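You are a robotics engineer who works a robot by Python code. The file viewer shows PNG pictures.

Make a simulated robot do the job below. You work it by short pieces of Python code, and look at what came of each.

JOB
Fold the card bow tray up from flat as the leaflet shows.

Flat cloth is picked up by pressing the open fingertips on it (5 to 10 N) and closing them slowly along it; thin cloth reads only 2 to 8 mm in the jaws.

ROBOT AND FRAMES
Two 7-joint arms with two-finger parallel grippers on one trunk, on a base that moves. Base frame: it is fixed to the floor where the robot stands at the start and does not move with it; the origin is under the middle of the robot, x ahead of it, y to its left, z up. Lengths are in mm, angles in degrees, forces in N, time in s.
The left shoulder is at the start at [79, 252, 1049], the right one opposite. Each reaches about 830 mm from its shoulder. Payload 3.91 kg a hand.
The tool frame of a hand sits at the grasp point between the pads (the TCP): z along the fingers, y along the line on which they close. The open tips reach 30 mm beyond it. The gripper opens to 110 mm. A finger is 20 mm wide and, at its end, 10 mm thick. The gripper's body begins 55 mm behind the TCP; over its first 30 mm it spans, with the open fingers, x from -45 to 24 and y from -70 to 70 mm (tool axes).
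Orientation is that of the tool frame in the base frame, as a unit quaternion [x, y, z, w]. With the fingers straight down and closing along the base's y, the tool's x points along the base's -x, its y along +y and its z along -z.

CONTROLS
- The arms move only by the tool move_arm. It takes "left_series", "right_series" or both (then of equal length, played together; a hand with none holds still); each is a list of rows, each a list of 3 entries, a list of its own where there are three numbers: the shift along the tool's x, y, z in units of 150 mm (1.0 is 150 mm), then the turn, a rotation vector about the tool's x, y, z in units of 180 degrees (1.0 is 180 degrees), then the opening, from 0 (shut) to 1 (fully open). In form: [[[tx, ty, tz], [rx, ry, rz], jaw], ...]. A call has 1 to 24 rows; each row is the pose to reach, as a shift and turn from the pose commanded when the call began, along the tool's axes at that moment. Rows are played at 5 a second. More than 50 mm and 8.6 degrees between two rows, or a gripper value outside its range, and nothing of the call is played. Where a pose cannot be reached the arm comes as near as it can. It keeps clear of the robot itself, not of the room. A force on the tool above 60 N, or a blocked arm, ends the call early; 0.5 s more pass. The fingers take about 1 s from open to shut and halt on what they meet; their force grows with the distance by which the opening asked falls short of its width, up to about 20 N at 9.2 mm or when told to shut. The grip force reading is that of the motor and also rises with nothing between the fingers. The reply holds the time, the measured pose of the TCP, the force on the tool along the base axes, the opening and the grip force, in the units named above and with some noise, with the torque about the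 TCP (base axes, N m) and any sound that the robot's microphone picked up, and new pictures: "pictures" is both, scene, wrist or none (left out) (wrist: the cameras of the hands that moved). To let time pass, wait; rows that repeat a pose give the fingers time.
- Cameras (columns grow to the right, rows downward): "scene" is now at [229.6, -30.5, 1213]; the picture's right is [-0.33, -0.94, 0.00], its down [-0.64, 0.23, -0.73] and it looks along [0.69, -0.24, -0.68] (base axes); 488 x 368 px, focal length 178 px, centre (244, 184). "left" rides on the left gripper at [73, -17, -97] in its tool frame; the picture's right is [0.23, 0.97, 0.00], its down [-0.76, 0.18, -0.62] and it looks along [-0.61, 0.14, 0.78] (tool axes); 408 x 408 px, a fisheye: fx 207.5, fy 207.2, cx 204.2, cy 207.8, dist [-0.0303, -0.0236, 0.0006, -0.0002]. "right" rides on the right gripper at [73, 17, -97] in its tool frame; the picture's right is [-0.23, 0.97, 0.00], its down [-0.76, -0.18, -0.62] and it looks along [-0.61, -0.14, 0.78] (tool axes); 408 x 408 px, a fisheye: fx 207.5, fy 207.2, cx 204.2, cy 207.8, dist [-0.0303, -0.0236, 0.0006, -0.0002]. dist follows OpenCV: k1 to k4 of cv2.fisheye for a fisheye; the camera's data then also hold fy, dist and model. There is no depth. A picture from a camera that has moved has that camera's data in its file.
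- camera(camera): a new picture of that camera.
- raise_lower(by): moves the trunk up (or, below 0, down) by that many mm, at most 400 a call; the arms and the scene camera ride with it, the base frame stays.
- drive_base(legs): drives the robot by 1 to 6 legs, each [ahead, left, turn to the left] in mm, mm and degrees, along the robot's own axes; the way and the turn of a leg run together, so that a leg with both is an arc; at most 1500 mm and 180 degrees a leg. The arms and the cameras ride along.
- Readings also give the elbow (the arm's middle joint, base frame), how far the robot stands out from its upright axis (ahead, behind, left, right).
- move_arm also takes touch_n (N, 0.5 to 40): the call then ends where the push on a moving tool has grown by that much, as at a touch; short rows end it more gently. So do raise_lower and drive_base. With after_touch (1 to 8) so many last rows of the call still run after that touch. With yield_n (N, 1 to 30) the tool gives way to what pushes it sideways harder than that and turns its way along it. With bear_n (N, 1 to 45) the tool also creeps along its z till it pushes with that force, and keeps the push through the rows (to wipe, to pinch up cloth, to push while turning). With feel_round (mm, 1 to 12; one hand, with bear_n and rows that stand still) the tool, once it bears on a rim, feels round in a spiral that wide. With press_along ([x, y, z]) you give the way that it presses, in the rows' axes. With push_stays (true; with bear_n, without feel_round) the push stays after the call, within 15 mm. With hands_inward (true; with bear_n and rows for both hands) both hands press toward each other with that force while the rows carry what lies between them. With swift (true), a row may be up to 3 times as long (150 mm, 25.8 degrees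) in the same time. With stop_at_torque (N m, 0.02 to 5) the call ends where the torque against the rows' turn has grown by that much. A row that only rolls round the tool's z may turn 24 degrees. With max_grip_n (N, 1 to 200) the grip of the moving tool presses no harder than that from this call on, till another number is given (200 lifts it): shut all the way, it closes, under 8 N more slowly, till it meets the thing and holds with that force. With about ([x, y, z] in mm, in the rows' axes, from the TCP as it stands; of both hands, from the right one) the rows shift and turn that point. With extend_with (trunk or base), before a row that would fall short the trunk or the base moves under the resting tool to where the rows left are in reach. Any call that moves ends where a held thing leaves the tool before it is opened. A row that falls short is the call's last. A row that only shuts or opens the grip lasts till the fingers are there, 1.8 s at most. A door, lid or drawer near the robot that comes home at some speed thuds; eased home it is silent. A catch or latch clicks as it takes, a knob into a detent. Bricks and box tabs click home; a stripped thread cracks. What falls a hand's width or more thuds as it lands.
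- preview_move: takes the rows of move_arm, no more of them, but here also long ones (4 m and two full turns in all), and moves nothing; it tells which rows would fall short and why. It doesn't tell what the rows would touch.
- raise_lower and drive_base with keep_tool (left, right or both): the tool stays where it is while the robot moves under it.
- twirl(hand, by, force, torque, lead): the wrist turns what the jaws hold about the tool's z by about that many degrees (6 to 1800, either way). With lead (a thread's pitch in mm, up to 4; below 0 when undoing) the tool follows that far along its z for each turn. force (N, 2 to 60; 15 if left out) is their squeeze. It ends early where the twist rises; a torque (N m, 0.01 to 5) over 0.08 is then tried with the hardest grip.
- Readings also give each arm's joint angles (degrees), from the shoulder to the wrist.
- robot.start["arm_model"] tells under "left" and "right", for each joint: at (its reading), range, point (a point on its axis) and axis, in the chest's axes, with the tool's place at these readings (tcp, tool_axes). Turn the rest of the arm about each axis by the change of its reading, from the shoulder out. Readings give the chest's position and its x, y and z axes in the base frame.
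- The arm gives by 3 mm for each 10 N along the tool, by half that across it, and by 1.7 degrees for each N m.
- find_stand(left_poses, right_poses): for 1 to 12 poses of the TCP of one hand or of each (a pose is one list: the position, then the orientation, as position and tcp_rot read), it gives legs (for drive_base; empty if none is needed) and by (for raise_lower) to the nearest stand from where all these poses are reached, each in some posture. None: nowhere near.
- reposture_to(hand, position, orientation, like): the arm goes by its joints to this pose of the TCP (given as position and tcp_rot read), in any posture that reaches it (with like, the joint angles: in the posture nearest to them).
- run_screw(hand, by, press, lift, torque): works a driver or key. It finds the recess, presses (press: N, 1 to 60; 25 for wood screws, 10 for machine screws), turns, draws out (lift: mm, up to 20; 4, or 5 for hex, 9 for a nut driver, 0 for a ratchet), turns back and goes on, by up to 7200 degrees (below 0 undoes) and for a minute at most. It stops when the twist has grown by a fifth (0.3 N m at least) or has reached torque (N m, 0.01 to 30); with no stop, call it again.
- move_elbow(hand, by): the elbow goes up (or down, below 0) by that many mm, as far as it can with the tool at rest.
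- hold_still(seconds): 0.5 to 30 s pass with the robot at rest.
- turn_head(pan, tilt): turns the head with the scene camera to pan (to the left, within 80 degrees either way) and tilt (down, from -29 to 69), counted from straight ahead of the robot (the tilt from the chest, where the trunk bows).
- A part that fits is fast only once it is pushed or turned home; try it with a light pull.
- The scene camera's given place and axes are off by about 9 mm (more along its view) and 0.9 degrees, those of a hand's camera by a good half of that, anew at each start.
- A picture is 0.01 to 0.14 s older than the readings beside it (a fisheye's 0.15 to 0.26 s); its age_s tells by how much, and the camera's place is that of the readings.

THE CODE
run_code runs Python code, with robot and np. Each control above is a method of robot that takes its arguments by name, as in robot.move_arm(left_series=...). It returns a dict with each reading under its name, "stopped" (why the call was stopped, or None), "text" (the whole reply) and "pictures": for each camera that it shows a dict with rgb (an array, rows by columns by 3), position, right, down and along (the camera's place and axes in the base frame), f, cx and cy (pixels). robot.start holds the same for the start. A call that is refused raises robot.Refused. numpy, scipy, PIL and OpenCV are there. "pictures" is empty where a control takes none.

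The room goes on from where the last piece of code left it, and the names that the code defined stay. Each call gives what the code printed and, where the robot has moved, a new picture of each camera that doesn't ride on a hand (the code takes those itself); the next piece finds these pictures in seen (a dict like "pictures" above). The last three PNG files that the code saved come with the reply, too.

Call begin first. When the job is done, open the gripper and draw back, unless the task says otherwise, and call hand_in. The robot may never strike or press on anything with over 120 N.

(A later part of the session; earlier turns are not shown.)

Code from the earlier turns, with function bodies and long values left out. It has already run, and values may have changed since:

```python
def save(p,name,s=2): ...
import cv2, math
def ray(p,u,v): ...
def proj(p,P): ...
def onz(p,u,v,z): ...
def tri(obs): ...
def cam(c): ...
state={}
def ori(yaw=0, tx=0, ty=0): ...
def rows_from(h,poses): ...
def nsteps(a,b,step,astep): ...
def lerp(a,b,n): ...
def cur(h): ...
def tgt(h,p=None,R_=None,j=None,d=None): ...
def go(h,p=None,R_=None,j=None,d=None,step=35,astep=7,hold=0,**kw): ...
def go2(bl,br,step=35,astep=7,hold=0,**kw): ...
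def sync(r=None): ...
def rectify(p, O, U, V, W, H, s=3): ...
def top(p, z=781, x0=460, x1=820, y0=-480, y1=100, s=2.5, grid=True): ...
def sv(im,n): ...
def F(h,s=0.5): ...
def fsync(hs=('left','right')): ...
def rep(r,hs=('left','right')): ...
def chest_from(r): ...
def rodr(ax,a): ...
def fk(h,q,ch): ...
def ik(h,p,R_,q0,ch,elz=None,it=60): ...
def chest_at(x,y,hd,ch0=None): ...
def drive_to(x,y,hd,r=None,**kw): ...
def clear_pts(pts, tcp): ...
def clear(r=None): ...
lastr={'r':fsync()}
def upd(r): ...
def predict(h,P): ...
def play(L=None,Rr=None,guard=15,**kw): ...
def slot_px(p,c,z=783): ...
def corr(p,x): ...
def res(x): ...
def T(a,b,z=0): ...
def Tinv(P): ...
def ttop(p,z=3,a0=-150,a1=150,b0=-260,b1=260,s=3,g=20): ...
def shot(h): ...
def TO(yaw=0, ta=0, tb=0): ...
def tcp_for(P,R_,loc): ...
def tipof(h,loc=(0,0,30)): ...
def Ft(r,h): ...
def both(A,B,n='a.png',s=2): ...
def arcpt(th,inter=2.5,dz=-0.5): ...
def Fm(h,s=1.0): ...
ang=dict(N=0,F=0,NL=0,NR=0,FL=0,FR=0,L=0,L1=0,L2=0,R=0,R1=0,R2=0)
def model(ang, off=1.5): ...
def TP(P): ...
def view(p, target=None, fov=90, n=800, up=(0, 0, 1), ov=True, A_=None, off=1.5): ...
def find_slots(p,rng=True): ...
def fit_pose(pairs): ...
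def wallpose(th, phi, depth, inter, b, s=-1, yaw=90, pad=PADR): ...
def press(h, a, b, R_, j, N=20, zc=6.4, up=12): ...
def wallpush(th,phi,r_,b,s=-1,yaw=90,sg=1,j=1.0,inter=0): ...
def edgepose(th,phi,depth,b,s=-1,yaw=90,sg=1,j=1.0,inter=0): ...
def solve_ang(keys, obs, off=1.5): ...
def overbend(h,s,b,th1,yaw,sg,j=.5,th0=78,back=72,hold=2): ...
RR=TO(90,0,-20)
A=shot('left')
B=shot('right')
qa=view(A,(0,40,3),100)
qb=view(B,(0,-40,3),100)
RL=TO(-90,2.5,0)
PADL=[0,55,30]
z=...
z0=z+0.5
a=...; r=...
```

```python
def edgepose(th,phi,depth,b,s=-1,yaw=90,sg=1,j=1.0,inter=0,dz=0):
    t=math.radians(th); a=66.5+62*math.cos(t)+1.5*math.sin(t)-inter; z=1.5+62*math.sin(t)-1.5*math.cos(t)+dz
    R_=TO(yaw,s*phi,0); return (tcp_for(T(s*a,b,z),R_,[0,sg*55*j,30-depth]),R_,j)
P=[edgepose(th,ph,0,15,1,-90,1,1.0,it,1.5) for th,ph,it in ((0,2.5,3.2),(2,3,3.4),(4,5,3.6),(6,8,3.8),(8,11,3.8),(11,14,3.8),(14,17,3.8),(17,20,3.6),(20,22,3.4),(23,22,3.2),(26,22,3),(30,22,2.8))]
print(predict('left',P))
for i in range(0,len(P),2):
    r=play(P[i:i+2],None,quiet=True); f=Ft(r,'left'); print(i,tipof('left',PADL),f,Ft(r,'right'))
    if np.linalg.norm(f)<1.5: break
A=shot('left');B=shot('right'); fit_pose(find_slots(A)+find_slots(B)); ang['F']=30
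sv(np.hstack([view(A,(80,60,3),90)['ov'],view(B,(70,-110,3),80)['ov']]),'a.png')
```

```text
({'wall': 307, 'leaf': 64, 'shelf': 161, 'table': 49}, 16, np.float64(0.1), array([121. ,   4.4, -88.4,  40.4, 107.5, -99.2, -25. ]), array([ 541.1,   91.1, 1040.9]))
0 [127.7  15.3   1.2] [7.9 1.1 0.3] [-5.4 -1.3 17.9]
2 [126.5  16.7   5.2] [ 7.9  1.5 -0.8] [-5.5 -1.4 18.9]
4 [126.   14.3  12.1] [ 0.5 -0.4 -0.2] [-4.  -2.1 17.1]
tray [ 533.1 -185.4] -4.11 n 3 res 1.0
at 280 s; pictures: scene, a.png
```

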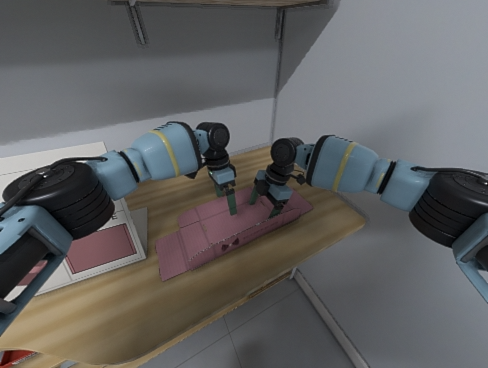

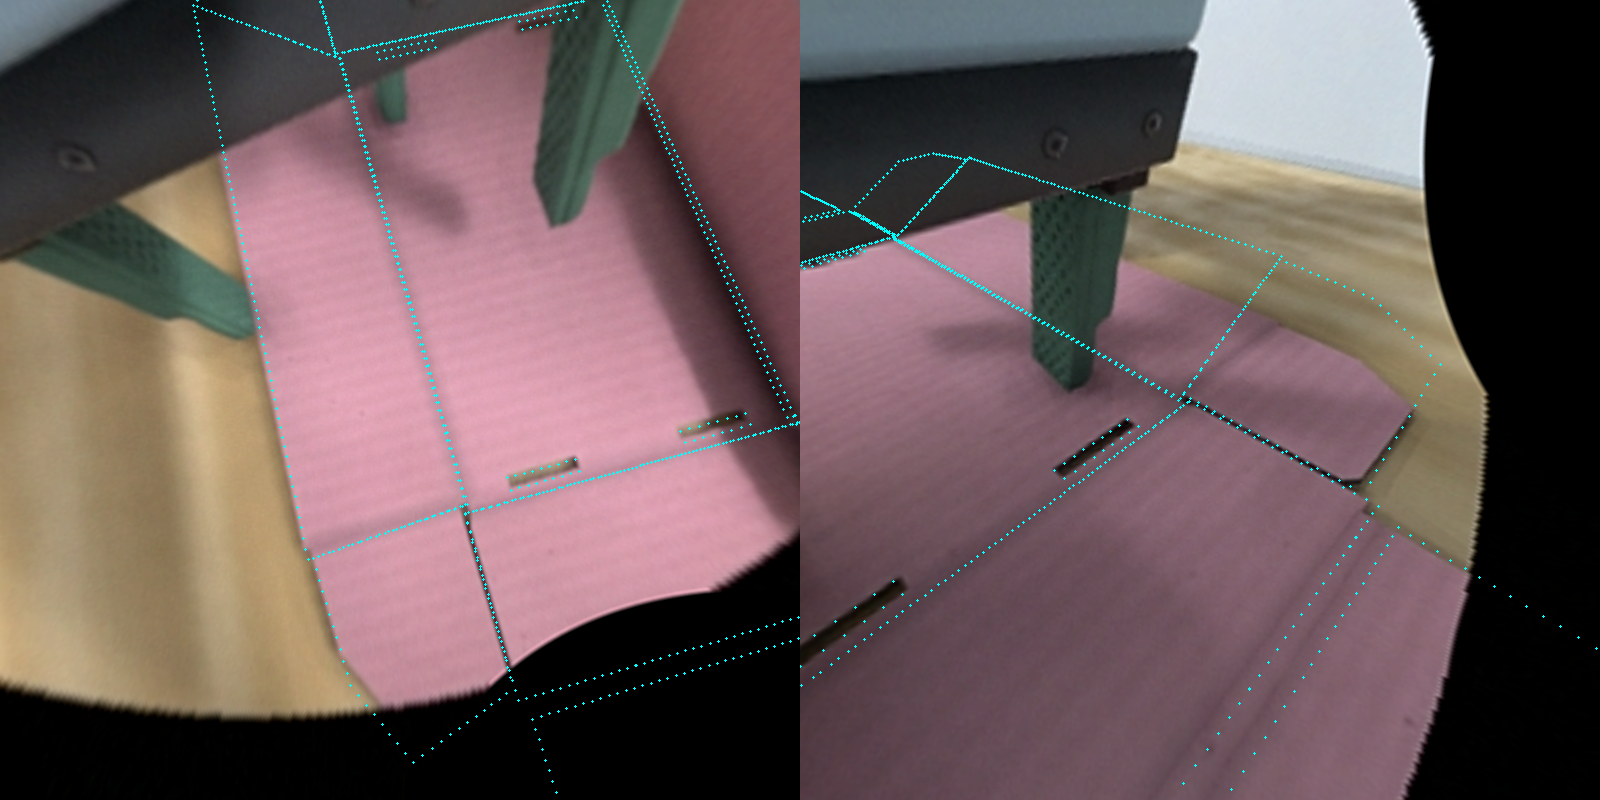

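```python
def liftwall(h,s,b,yaw,thmax=20,lean=2.0,N=5.8,zt=-0.5,hold_h=None):
    pad=[0,55,30]; R_=TO(yaw,s*lean,0)
    go(h,tcp_for(T(s*137,b,14),R_,pad),R_,j=1,step=8,hold=2,quiet=True); fsync([h])
    go(h,tcp_for(T(s*137,b,zt),R_,pad),step=3,hold=2,quiet=True); print('down',tipof(h,pad),Fm(h,0.5))
    for a in (131,128,127,126,125,124,123,122,121):
        r=go(h,tcp_for(T(s*a,b,zt),R_,pad),step=3,hold=2,quiet=True); f=Ft(r,h); print(a,tipof(h,pad),f)
        if s*f[0]>N-0.5: break
    inter=128.5-a
    for th in [x for x in (1,2,3,4,5,6.5,8,10,12,14,16,18,20,22,24,27,30) if x<=thmax]:
        a,z=arcpt(th,inter,zt)
        r=go(h,tcp_for(T(s*a,b,z),R_,pad),step=2.5,hold=1,quiet=True); f=Ft(r,h); print(th,round(inter,1),tipof(h,pad),f)
        if s*f[0]<1.5: return False,inter
        inter+=np.clip((N-s*f[0])*0.25,-0.5,0.5)
    return True,inter
ok,inter=liftwall('left',1,15,-90)
A=shot('left');B=shot('right'); fit_pose(find_slots(A)+find_slots(B)); ang['F']=18
sv(np.hstack([view(A,(80,60,3),90)['ov'],view(B,(70,-110,3),80)['ov']]),'a.png')
```

```text
down [136.3  14.5   0.6] [-1.9 -0.6  2. ]
131 [133.1  14.6  -1. ] [ 2.9 -0.7  2.4]
128 [129.8  15.4   1.2] [ 3.9 -1.3  2.7]
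127 [129.6  15.1   1.1] [ 5.7 -1.   2.4]
1 1.5 [129.6  15.2   1.2] [ 4.9 -1.7  0. ]
2 1.7 [129.3  15.4   1.3] [ 6.  -1.4 -0.5]
3 1.7 [128.3  15.5   2.4] [ 3.5  0.2 -0.6]
4 2.2 [129.4  15.4   3.3] [ 6.2 -1.1 -0.5]
5 2.1 [129.4  15.5   3.7] [ 4.8  0.3 -1.3]
6.5 2.3 [128.8  14.6   4.5] [ 5.4  0.6 -1.3]
8 2.4 [128.1  15.8   6.7] [ 7.1  0.2 -1.7]
10 2.1 [128.2  14.6   7.9] [ 4.6  0.4 -2.4]
12 2.4 [128.3  14.8  11. ] [ 4.6 -0.3 -3.1]
14 2.7 [127.1  15.4  12.7] [ 6.2 -0.7 -2.6]
16 2.6 [125.5  16.1  14.7] [ 5.4  0.8 -2.4]
18 2.7 [126.2  16.5  16. ] [ 6.6  1.8 -2. ]
20 2.5 [126.6  14.1  17.4] [ 6.5  1.2 -1.6]
tray [ 533.3 -185.3] -4.29 n 3 res 0.7
at 294 s; pictures: scene, a.png
```

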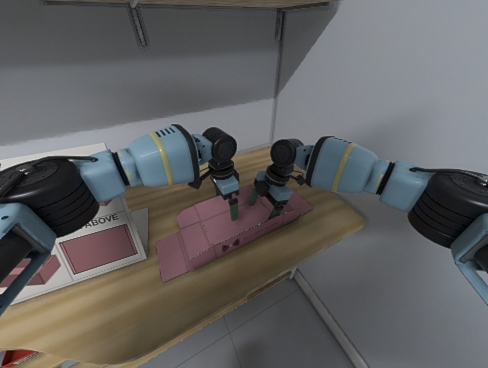

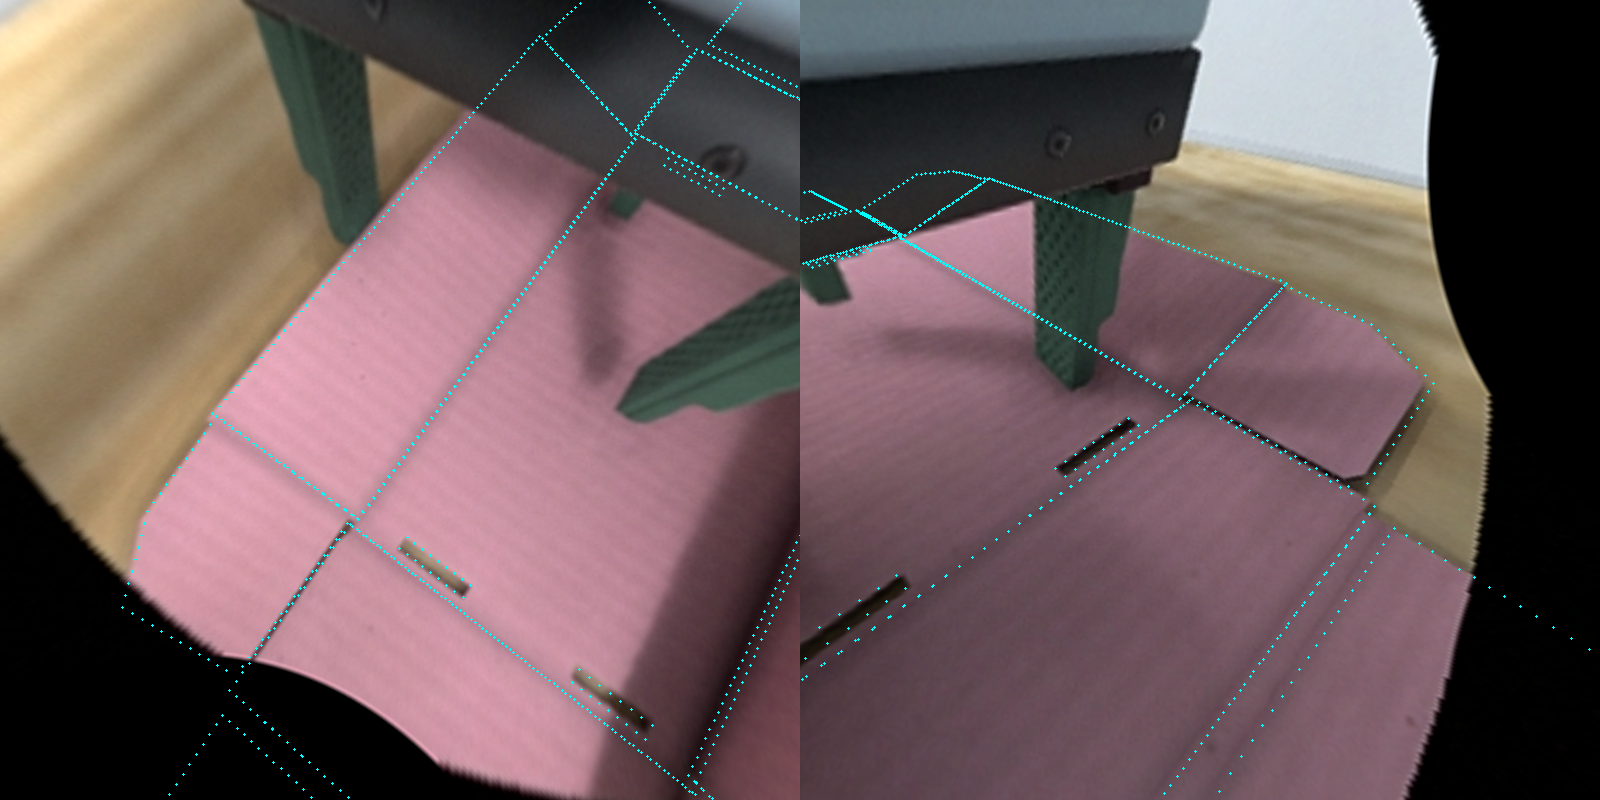

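```python
R_=TO(-90,2,0)
for th in (22,24,26,28,31,34):
    a,z=arcpt(th,inter,-1)
    r=go('left',tcp_for(T(a,15,z),R_,PADL),step=2.5,hold=1,quiet=True); f=Ft(r,'left'); print(th,round(inter,1),tipof('left',PADL),f)
    if f[0]<1.5: break
    inter+=np.clip((5.8-f[0])*0.25,-0.5,0.5)
for a,z in ((126,24),(132,15),(136,8)):
    r=go('left',tcp_for(T(a,15,z),R_,PADL),step=3,quiet=True)
B=shot('right'); ang['F']=15
qb=view(B,(70,-110,3),80); sv(qb['ov'],'a.png')
```

```text
22 2.3 [124.7  17.   18.9] [ 6.9  0.1 -2. ]
24 2.1 [124.7  15.7  21.7] [ 6.5 -0.2 -1.6]
26 1.9 [123.8  15.4  24.5] [ 7.  -0.2 -0.8]
28 1.6 [123.   16.   25.4] [ 6.9 -1.  -1.6]
31 1.3 [121.6  16.1  28.5] [ 5.1 -0.  -1.6]
34 1.5 [119.6  15.7  30.9] [ 7.4  0.1 -1.7]
at 302 s; pictures: scene, a.png
```

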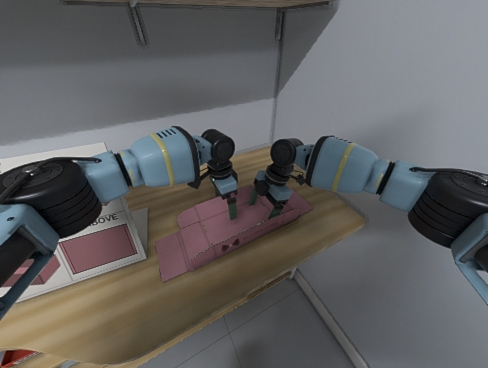

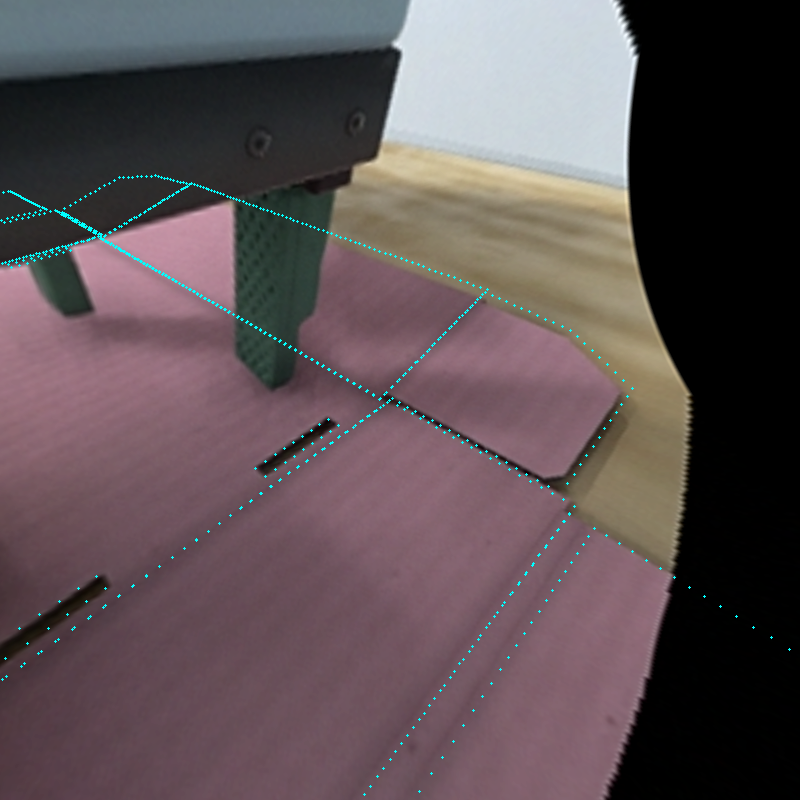

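```python
E=lambda th,ph,d,it,b=10,j=1.0: edgepose(th,ph,d,b,1,-90,1,j,it,0)
go('left',*E(12,14,6,-6)[:2],step=5,hold=1,quiet=True); fsync(['left'])
P=[E(12,14,6,-2),E(12,14,6,1.2)]+[E(th,ph,d,it) for th,ph,d,it in ((15,15,6,1.5),(19,16,6,1.5),(23,17,6,1.5),(27,18,6,1.5),(31,18,6,1.5),(35,18,6,1.5),(40,18,6,1.5),(45,18,6,1.5),(50,18,6,1.5),(55,18,6,1.5),(60,18,7,1.5),(65,18,8,1.5),(70,16,9,1.5))]
P+=[wallpush(th,ph,52,10,1,-90,1,1.0,1.5) for th,ph in ((75,13),(80,9),(80,9))]
print(predict('left',P))
for i in range(0,len(P),2):
    r=play(P[i:i+2],None,quiet=True); f=Ft(r,'left'); print(i,tipof('left',PADL),f,Ft(r,'right'))
    if i>2 and np.linalg.norm(f)<1.5: break
r=play([E(th,12,10,-2) for th in (72,64,56,48,46)],None,quiet=True)
A=shot('left');B=shot('right'); fit_pose(find_slots(A)+find_slots(B)); ang['F']=55
sv(np.hstack([view(A,(60,60,3),90)['ov'],view(B,(70,-110,3),80)['ov']]),'a.png')
```

```text
({'wall': 303, 'leaf': 66, 'shelf': 149, 'table': 63}, 19, np.float64(0.1), array([123.6,  11.5, -90.6,  69.7,  99.9, -90.5,  -3.9]), array([ 561.2,  128. , 1058.4]))
0 [126.6   9.2   7.4] [ 4.5 -1.6  0. ] [-4.8 -1.6 17.5]
2 [124.9   9.7  13.3] [ 4.3 -1.4 -0.5] [-7.1 -0.5 19.2]
4 [122.1  11.3  21.4] [ 5.5 -1.  -0.6] [-6.9 -1.  18.7]
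6 [118.5  10.1  28.2] [ 6.7 -2.  -0.6] [-6.3  0.7 19.1]
8 [110.3  10.7  38.7] [ 6.3 -1.3  0.2] [-7.2 -0.7 19.6]
10 [100.8  10.7  45. ] [ 4.9 -0.1  0.5] [-5.7 -0.4 19.1]
12 [91.4 10.4 51.1] [4.6 0.1 0.9] [-5.8 -0.  18.1]
14 [79.9 10.1 50.7] [ 4.1 -1.   0.8] [-6.3 -0.4 19. ]
16 [75.5  9.7 50.4] [ 3.6  1.7 -0.1] [-6.2 -0.9 18.9]
tray [ 533.4 -184.9] -3.7 n 4 res 2.3
at 313 s; pictures: scene, a.png
```

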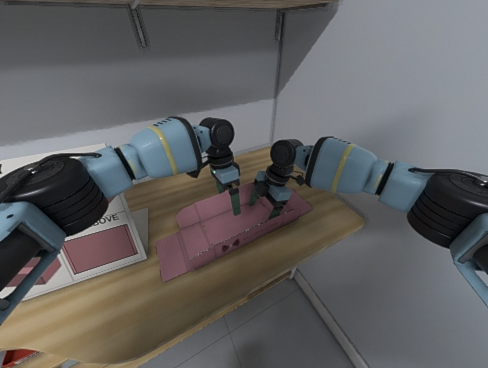

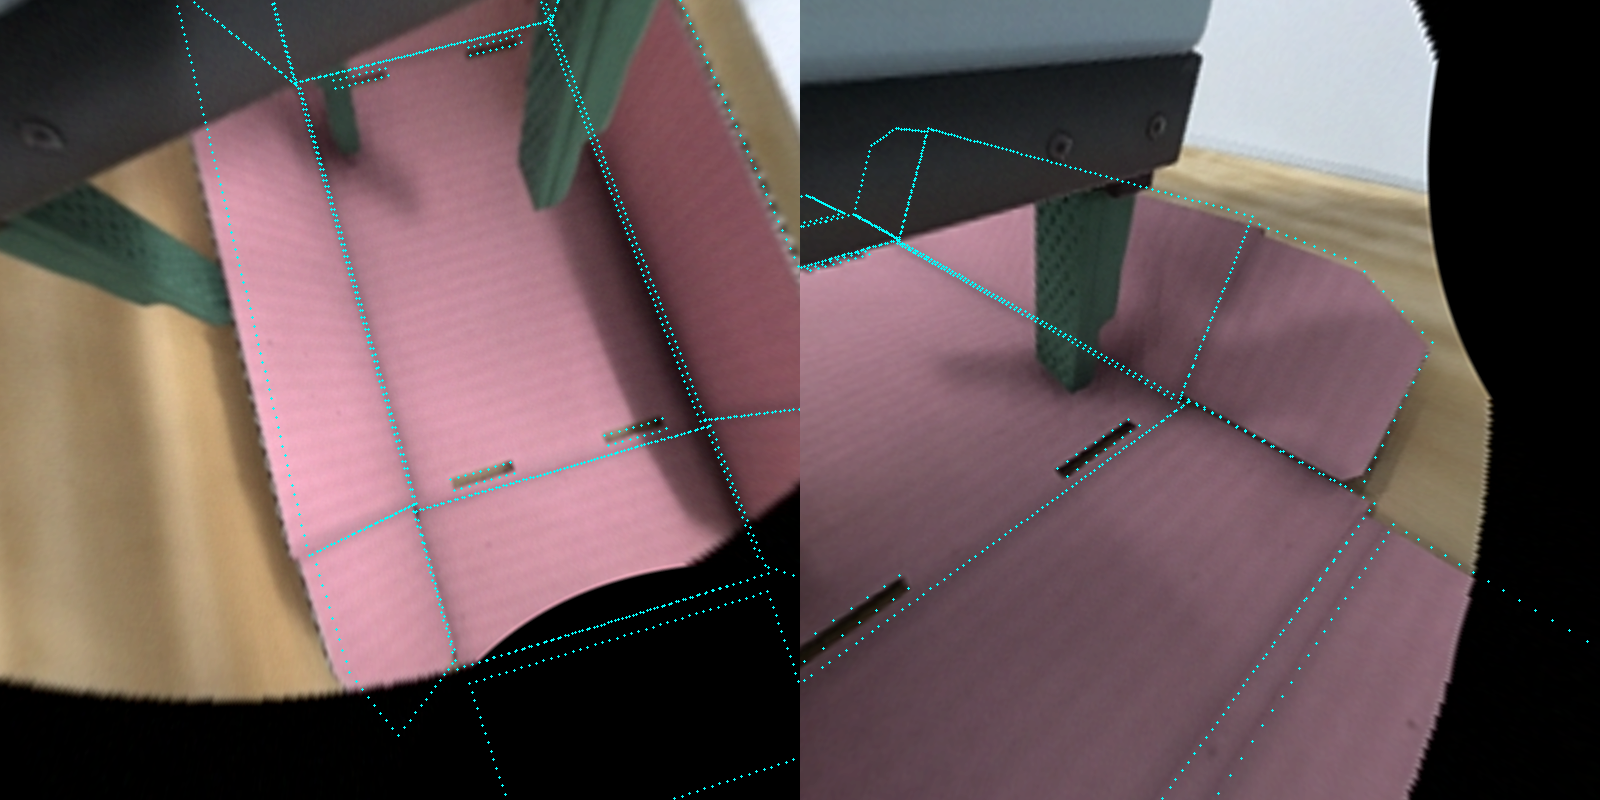

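```python
def locate(*ps,dmax=235):
    pr=[]
    for p in ps:
        pr+=[x for x in find_slots(p) if np.linalg.norm(np.r_[x[1],783]-p['position'])<dmax]
    if len(pr)>=2 and len({x[0] for x in pr})>=2: fit_pose(pr)
    else: print('too few slots',len(pr))
go('left',*E(46,12,10,-8)[:2],step=5,quiet=True)
go('right',d=[0,0,20],step=8,hold=1,quiet=True); fsync()
A=shot('left');B=shot('right'); locate(A,B)
RR=TO(90,0,-20); press('right',-22,-70,RR,40/110,22)
jj=0.35
b_=E(46,15,10,-8,0,jj); go('left',b_[0],b_[1],j=1,step=10,quiet=True); go('left',j=jj,hold=4,quiet=True); fsync(['left'])
P=[E(th,15,9,1,0,jj) for th in (48,52,56,60,65,70,74)]+[wallpush(th,ph,52,0,1,-90,1,jj,1.5) for th,ph in ((78,12),(83,7),(88,3))]
r=play(P,None,quiet=True); print(tipof('left',[0,55*jj,30]),Ft(r,'left'),Ft(r,'right'))
overbend('left',1,0,132,-90,1,jj,th0=92,back=74)
A=shot('left');B=shot('right'); locate(A,B); ang['F']=90
qa=view(A,(60,60,30),90);qb=view(B,(70,-110,3),80);sv(np.hstack([qa['ov'],qb['ov']]),'a.png')
```

```text
tray [ 533.  -185.9] -3.86 n 3 res 0.8
press right [-22.4 -69.3   7.2] [-2.9 -0.1 20.6]
[69.2 -1.  54.2] [2.8 0.3 1.1] [-3.5 -0.5 21.5]
at [33.1  0.8 42.4] => deg 130.9 [ 3.6 -0.9  4. ]
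tray [ 531.9 -185.5] -4.69 n 3 res 1.2
at 330 s; pictures: scene, a.png
```

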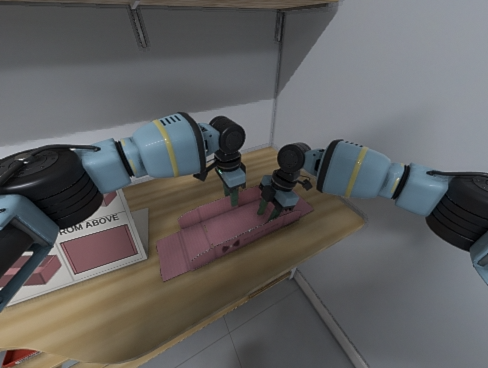

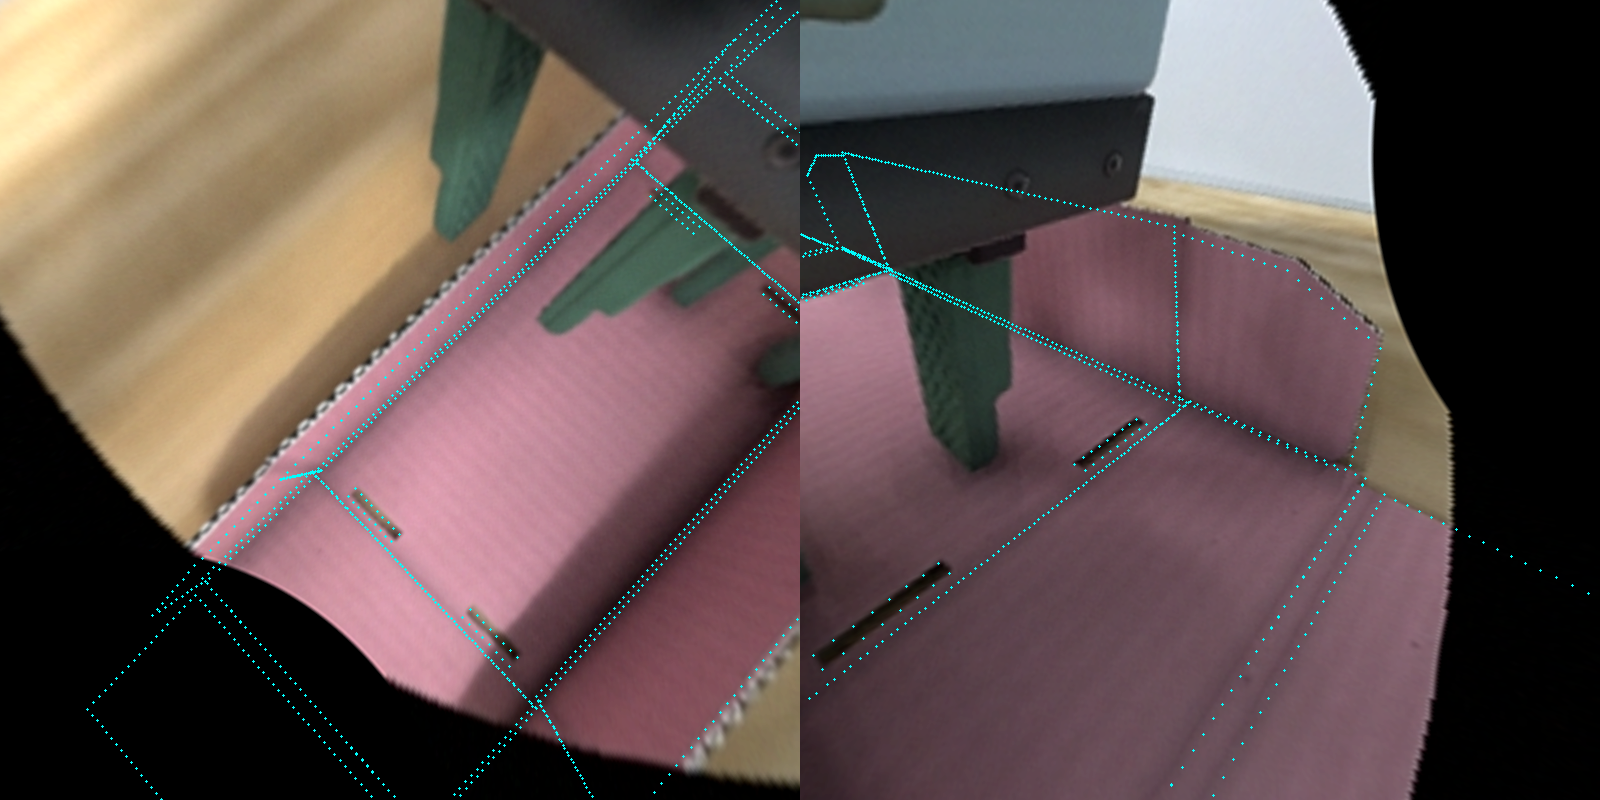

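```python
solve_ang(['F'],[(qa,400,334,'F',1,2)],0); solve_ang(['N'],[(qa,750,708,'N',1,2)],0)
overbend('left',1,0,139,-90,1,jj,th0=80,back=76)
go('left',tcp_for(T(0,40,90),TO(-90,0,0),[0,0,30]),TO(-90,0,0),j=jj,step=15,quiet=True) if False else None
go('left',d=[0,0,35],step=15,quiet=True); go('left',tcp_for(T(0,30,95),TO(-90,0,5),[0,0,30]),TO(-90,0,5),j=1,step=25,quiet=True)
A=shot('left');B=shot('right'); locate(A,B); ang['F']=90;ang['N']=90
def tops(p,**k): return ttop(p,z=63.5,a0=-100,a1=100,b0=-200,b1=200,s=4,g=10,**k)
sv(tops(A),'a.png')
```

```text
{'F': 85.5} [-0.]
{'N': 86.6} [-0.]
at [29.9  2.2 39.6] => deg 135.4 [5.2 1.3 3.7]
tray [ 532.  -185.3] -4.43 n 3 res 0.9
at 338 s; pictures: scene, a.png
```

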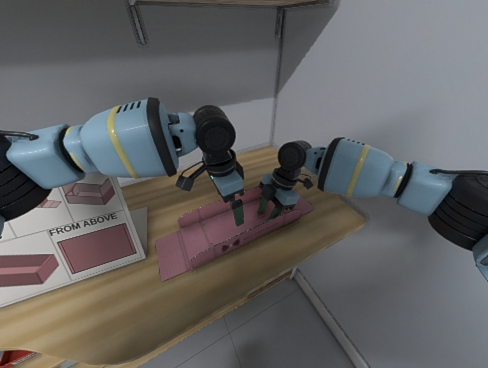

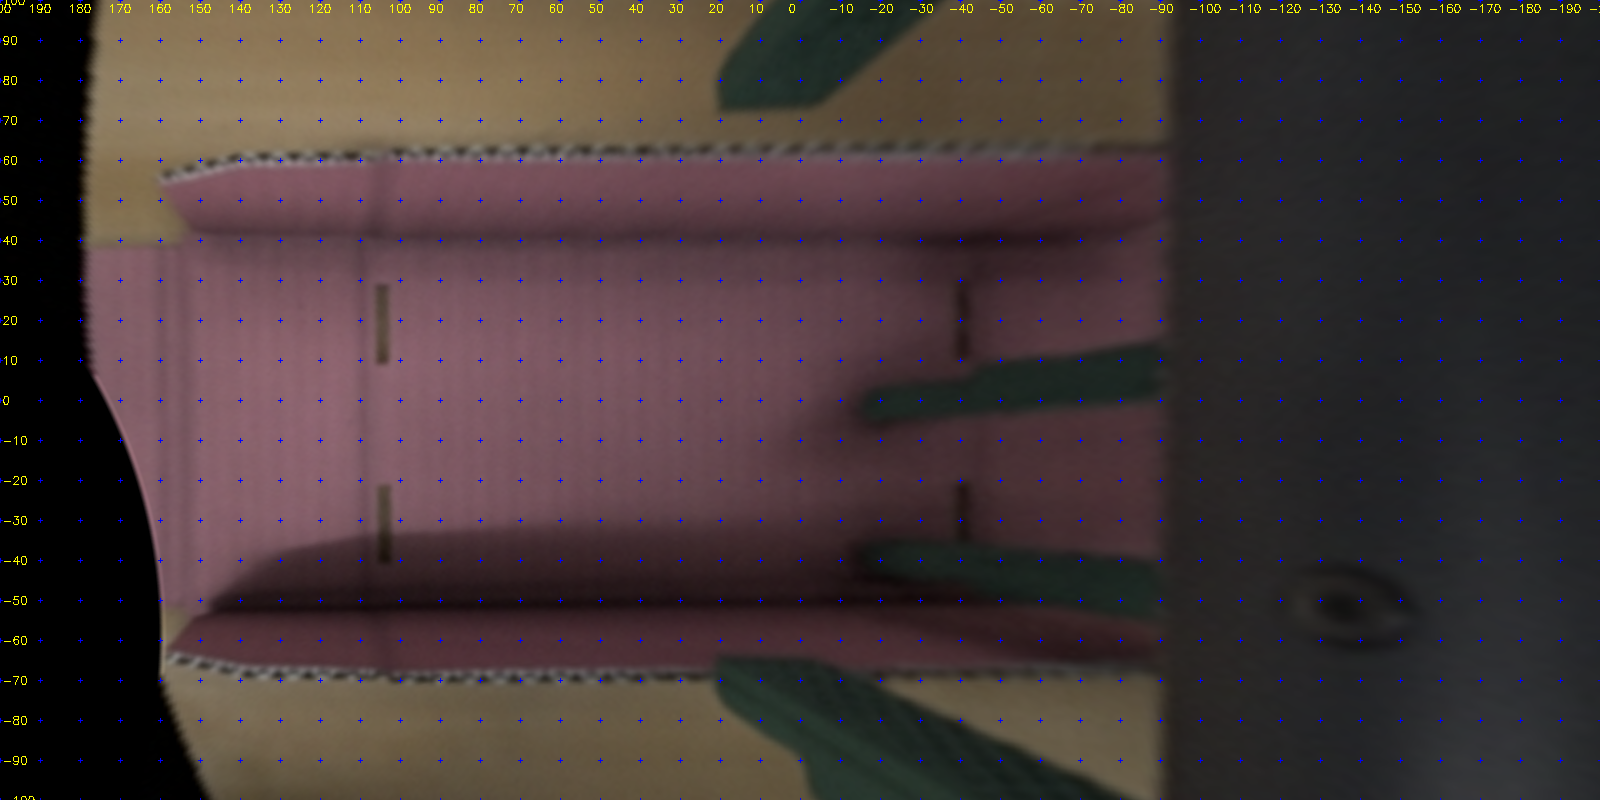

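```python
ang['F']=93;ang['N']=88
def earpose(s,e,psi,R_,rho=45,z=12,gap=0,hx=14,hy=10):
    f=math.radians(psi); w=np.array([-s*math.sin(f),e*math.cos(f)]); m=np.array([s*math.cos(f),e*math.sin(f)])
    c=np.array([s*66.5,e*104.5])+rho*w+m*(1.5+gap+hx*abs(m[0])+hy*abs(m[1]))
    return (tcp_for(T(c[0],c[1],z),R_,[0,0,30]),R_,0.0)
go('right',d=[0,0,25],step=10,quiet=True); go('right',d=[0,0,65],step=25,quiet=True)
RR=TO(90,0,0)
go('right',tcp_for(T(-60,-150,95),RR,[0,0,30]),RR,j=0,step=25,hold=2); clear(lastr['r'])
for s in (-1,1):
    P=[earpose(s,-1,ps,RR,gap=g) for ps,g in ((0,8),(30,0),(60,0),(90,0),(130,0))]
    print(s,predict('right',P)); print(robot.preview_move(right_series=rows_from('right',P))['text'])
B=shot('right'); A=shot('left'); locate(A,B)
sv(ttop(B,z=63.5,a0=-100,a1=100,b0=-260,b1=100,s=4,g=10),'a.png')
```

```text
t 341.4 stopped: None
  right [461.3, -328.4, 904.5] z [-0.0, 0.0, -1.0] y [-1.0, 0.08, 0.0] F [0.6, -0.8, 0.2] w 0.0 g 15.7 q [132, 30, -96, 88, 98, -88, -60] el [171, -437, 1098]
  clear left {'wall': 344, 'leaf': 110, 'shelf': 142, 'table': 137}
  clear right {'wall': 27, 'leaf': 377, 'shelf': 207, 'table': 140}
-1 ({'wall': 11, 'leaf': 297, 'shelf': 241, 'table': 57}, 34, np.float64(0.2), array([124.4,  19.2, -99.9,  81.1,  93. , -81.1, -56.2]), array([ 225.3, -396. , 1058.2]))
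every row is in reach
1 ({'wall': 146, 'leaf': 225, 'shelf': 196, 'table': -60}, 0, np.float64(315.8), array([ 106.2,  -23. ,  -98.2,    2. ,   95.9,  -96.5, -172. ]), array([ 316.1, -170.7,  965.7]))
every row is in reach
too few slots 1
at 342 s; pictures: scene, a.png
```

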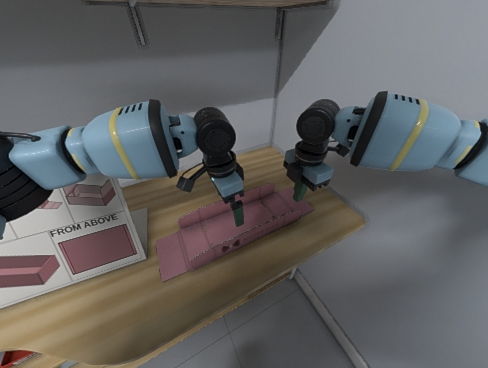

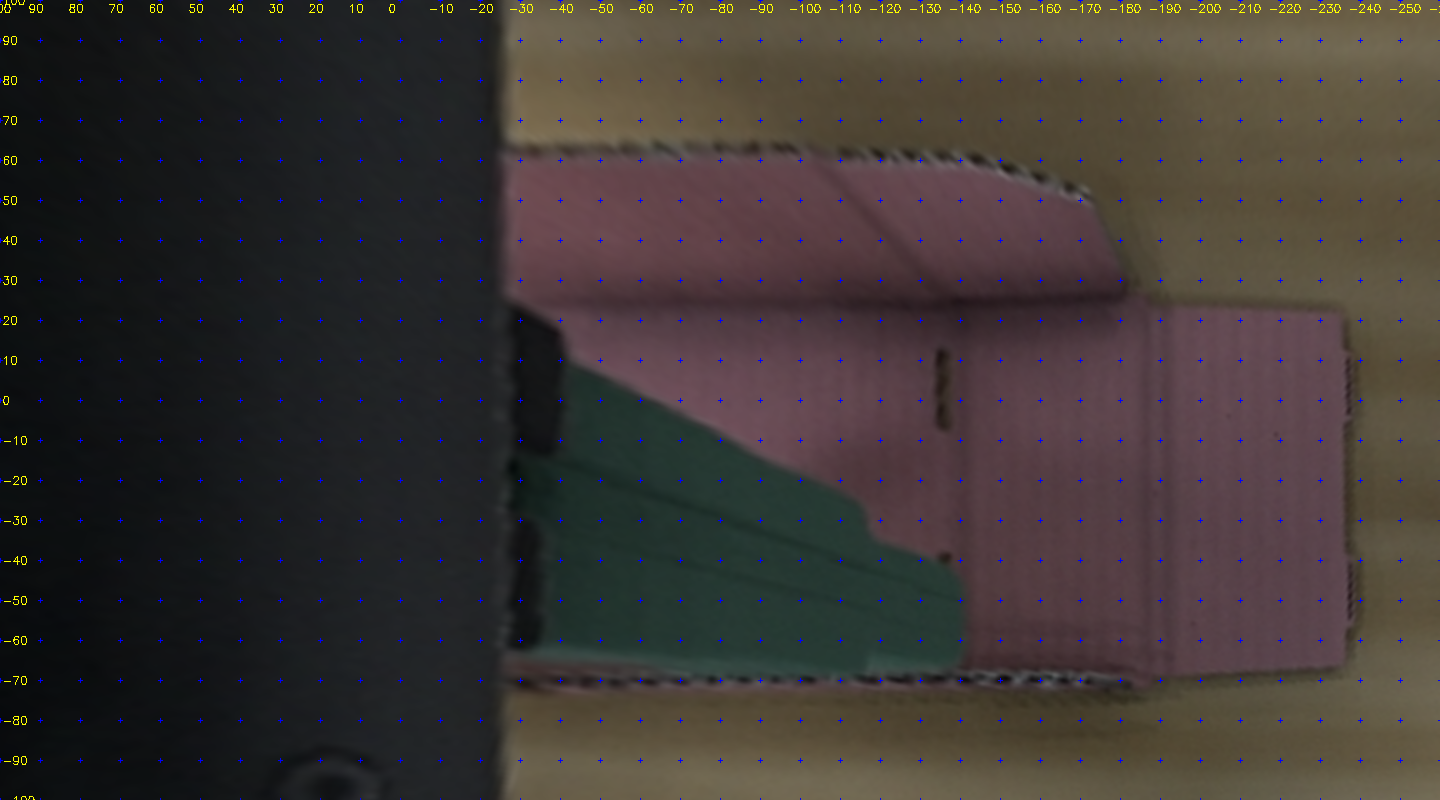

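```python
r=robot.move_elbow(hand='right',by=90); upd(r); rep(r,['right']); clear(r)
print(fk('right',state['right']['q'],chest_from(r))[2][1],fk('left',state['left']['q'],chest_from(r))[2][1])
jj=0.35
p0=wallpush(76,0,52,-5,-1,90,1,jj)
RL=TO(-90,0,20)
go('left',tcp_for(T(20,68,95),RL,[0,0,30]),RL,j=40/110,step=25,hold=2,quiet=True)
go('right',p0[0]+[0,0,45],p0[1],j=jj,step=25,hold=1,quiet=True); fsync()
A=shot('left');B=shot('right'); locate(A,B)
press('left',20,68,RL,40/110,22)
p0=wallpush(76,0,52,-5,-1,90,1,jj)
go('right',p0[0],p0[1],step=12,quiet=True)
overbend('right',-1,-5,136,90,1,jj,th0=80,back=78)
go('right',d=[0,0,45],step=15,quiet=True)
A=shot('left');B=shot('right'); locate(A,B)
sv(tops(B),'a.png')
```

```text
t 343.8 stopped: None
  right [461.3, -328.3, 904.4] z [-0.0, 0.0, -1.0] y [-1.0, 0.08, 0.0] F [-0.7, 0.4, -0.1] w 0.0 g 15.7 q [151, 23, -126, 88, 119, -69, -66] el [177, -400, 1189]
  clear left {'wall': 344, 'leaf': 108, 'shelf': 144, 'table': 138}
  clear right {'wall': 62, 'leaf': 377, 'shelf': 207, 'table': 140}
[  -6.1 -154.9 1054. ] [ 261.6  272.2 1054.1]
tray [ 531.4 -185.8] -5.2 n 2 res 0.5
press left [20.9 67.9  6.3] [-1.2  3.5 18.8]
at [-31.1  -5.6  39.9] => deg 134.2 [-3.4  0.8  2.9]
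too few slots 1
at 361 s; pictures: scene, a.png
```

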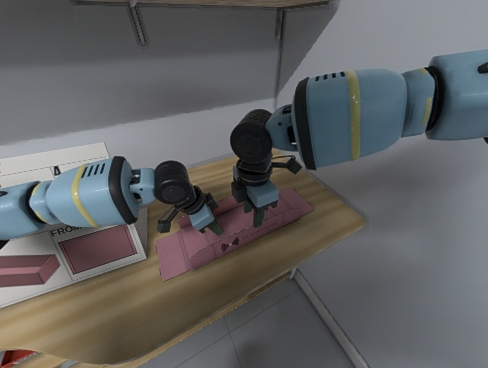

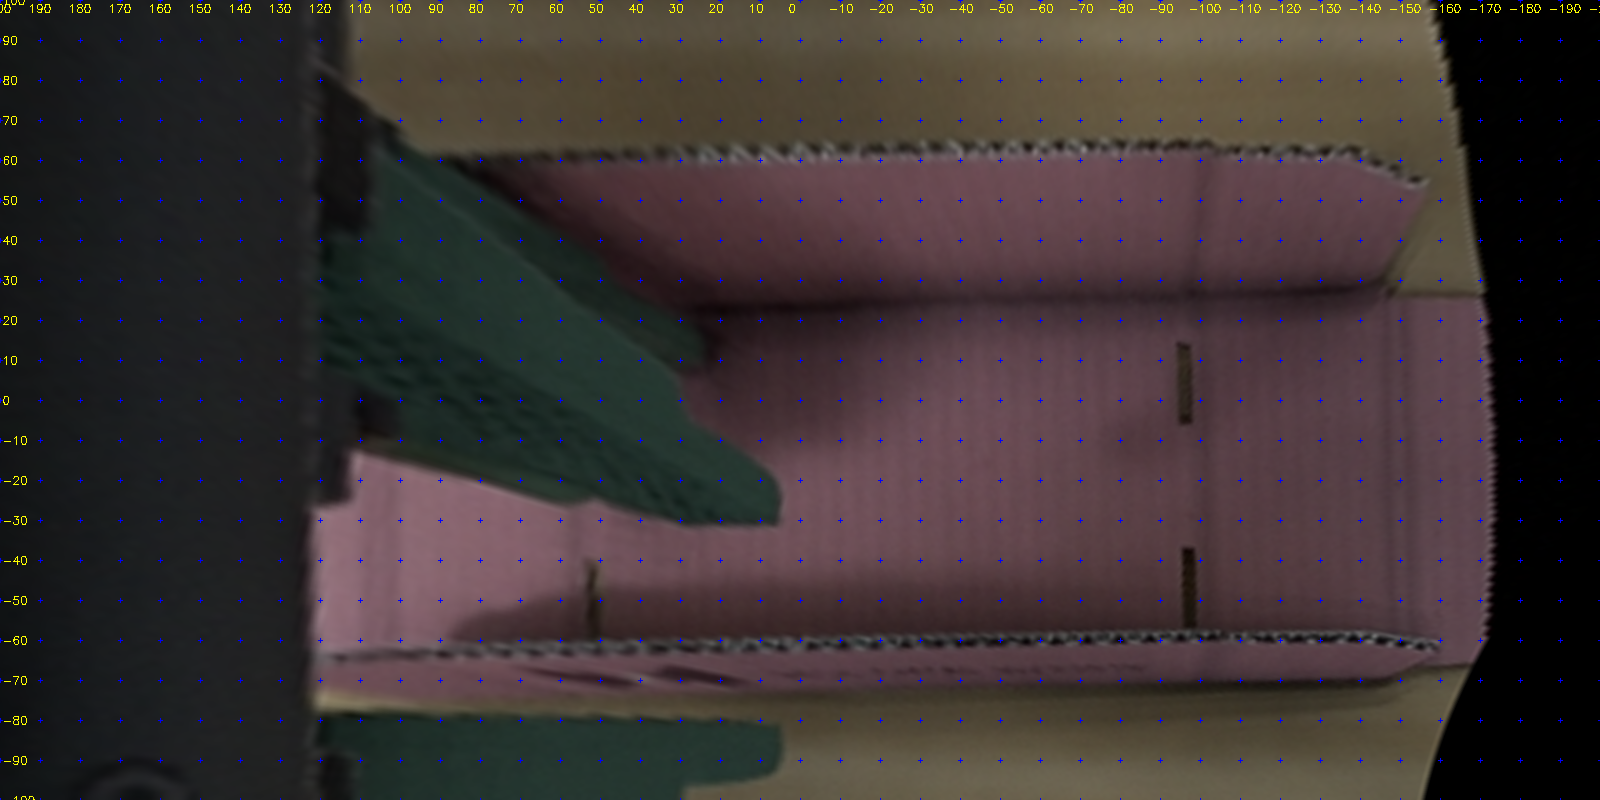

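```python
ang['N']=92;ang['F']=92
go('left',d=[0,0,20],step=8,quiet=True)
go('left',tcp_for(T(0,55,25),RL,[0,0,30]),RL,j=0.7,step=8,hold=3,quiet=True)
RR=TO(90,0,0)
go('right',tcp_for(T(0,-60,85),RR,[0,0,30]),RR,j=0,step=20,hold=2,quiet=True); fsync()
A=shot('left');B=shot('right'); locate(A,B)
RL=TO(-90,0,20);RR=TO(90,0,0)
press('left',0,55,RL,0.7,16)
def foldear(h,s,e,psi1,R_,psi0=0,back=75,rho=45,look=True):
    p0=earpose(s,e,psi0,R_,rho,gap=8)
    go(h,p0[0]+[0,0,68],R_,j=0,step=25,hold=1,quiet=True)
    go(h,p0[0],step=15,hold=1,quiet=True)
    P=[earpose(s,e,ps,R_,rho) for ps in list(np.arange(psi0,psi1,7.5))+[psi1]*3]
    for i in range(0,len(P),6):
        r=play(*((P[i:i+6],None) if h=='left' else (None,P[i:i+6])),quiet=True); print(tipof(h),Ft(r,h))
    im=shot(h) if look else None
    P=[earpose(s,e,ps,R_,rho) for ps in list(np.arange(psi1-8,back,-8))+[back]*2]
    play(*((P,None) if h=='left' else (None,P)),quiet=True)
    go(h,d=[0,0,68],step=20,quiet=True)
    return im
B1=foldear('right',-1,-1,130,RR); clear()
go('right',tcp_for(T(0,-60,85),RR,[0,0,30]),RR,j=0,step=20,hold=2,quiet=True)
B=shot('right');A=shot('left'); locate(A,B); ang['NR']=90
sv(np.hstack([view(B1,(-30,-90,30),90,A_=dict(ang,NR=130))['ov'],view(B,(0,-90,30),90,up=T(0,1)-T(0,0))['ov']]),'a.png')
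```

```text
tray [ 534.5 -185.9] -5.75 n 3 res 1.1
press left [-1.9 54.5  5.8] [-0.1  1.2 16.4]
[ -54.5 -152.8   11.8] [-4.1 -4.5  2.1]
[ -23.4 -128.8   10.4] [ -4.  -10.5   2.4]
[-20.6 -95.1  11.7] [-4.3 -4.3  0.6]
[-18.7 -91.1  11.6] [-4.4 -6.7  1.4]
  clear left {'wall': 395, 'leaf': 64, 'shelf': 191, 'table': 46}
  clear right {'wall': 68, 'leaf': 344, 'shelf': 190, 'table': 126}
too few slots 0
at 385 s; pictures: scene, a.png
```

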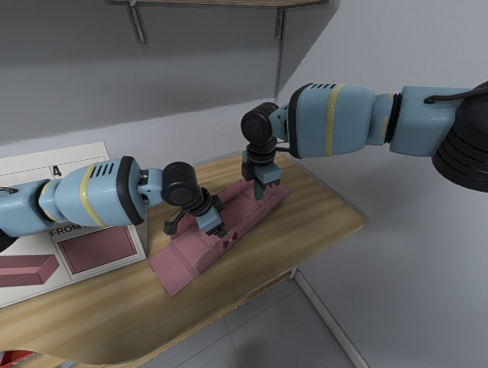

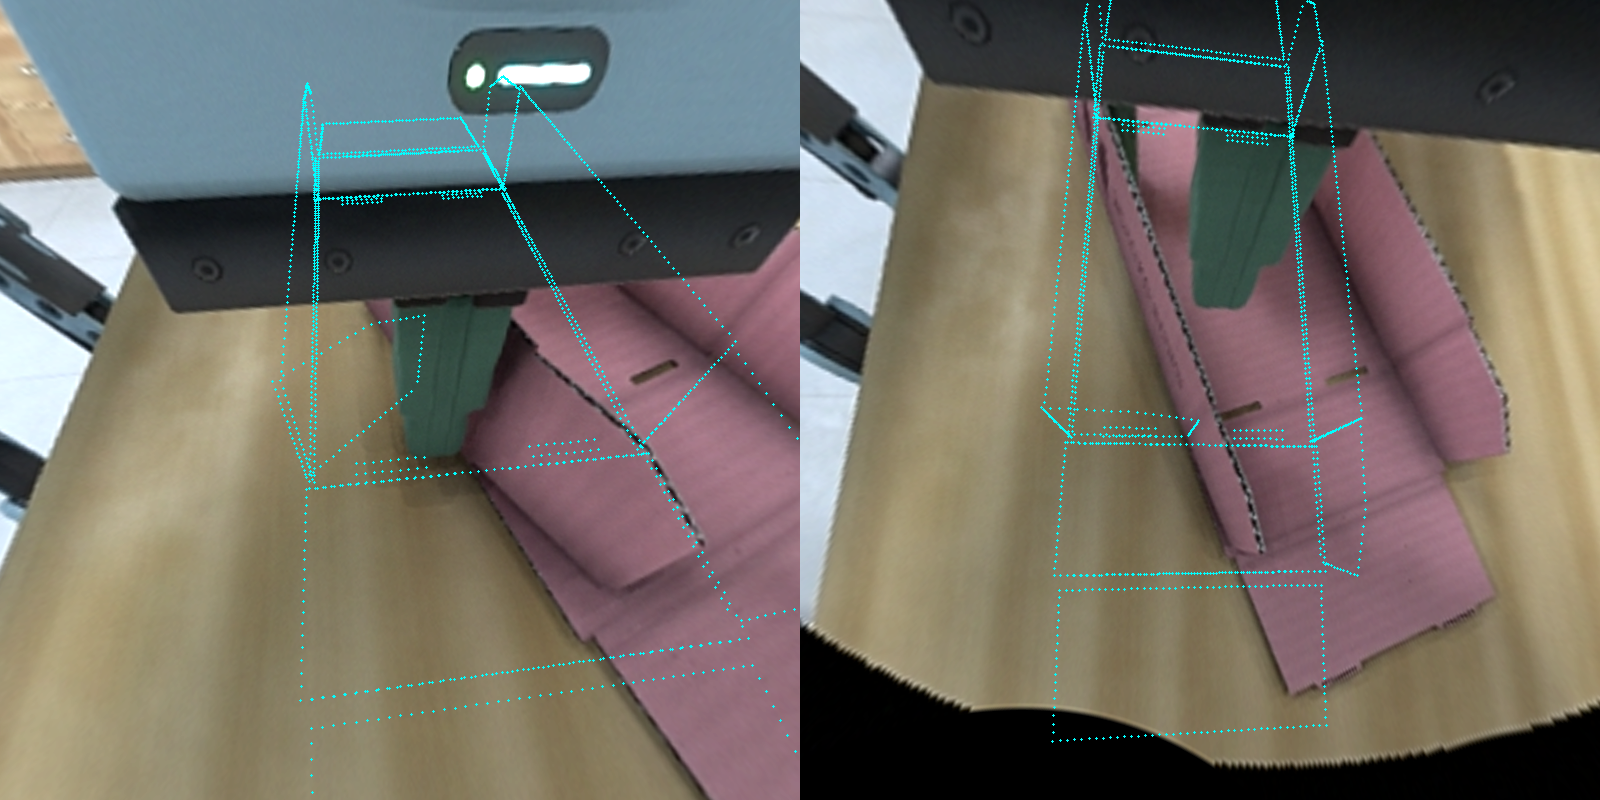

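```python
go('left',d=[0,0,20],step=8,quiet=True); go('left',d=[0,0,65],step=20,quiet=True)
go('right',[520,-330,930],ori(yaw=60),j=1,quiet=True)
go('left',[530,-130,930],ori(yaw=-70),j=1,hold=1,quiet=True); fsync()
A=shot('left');B=shot('right')
sv(top(A,783,380,720,-450,100,2.5),'a.png')
```

```text
at 392 s; pictures: scene, a.png
```

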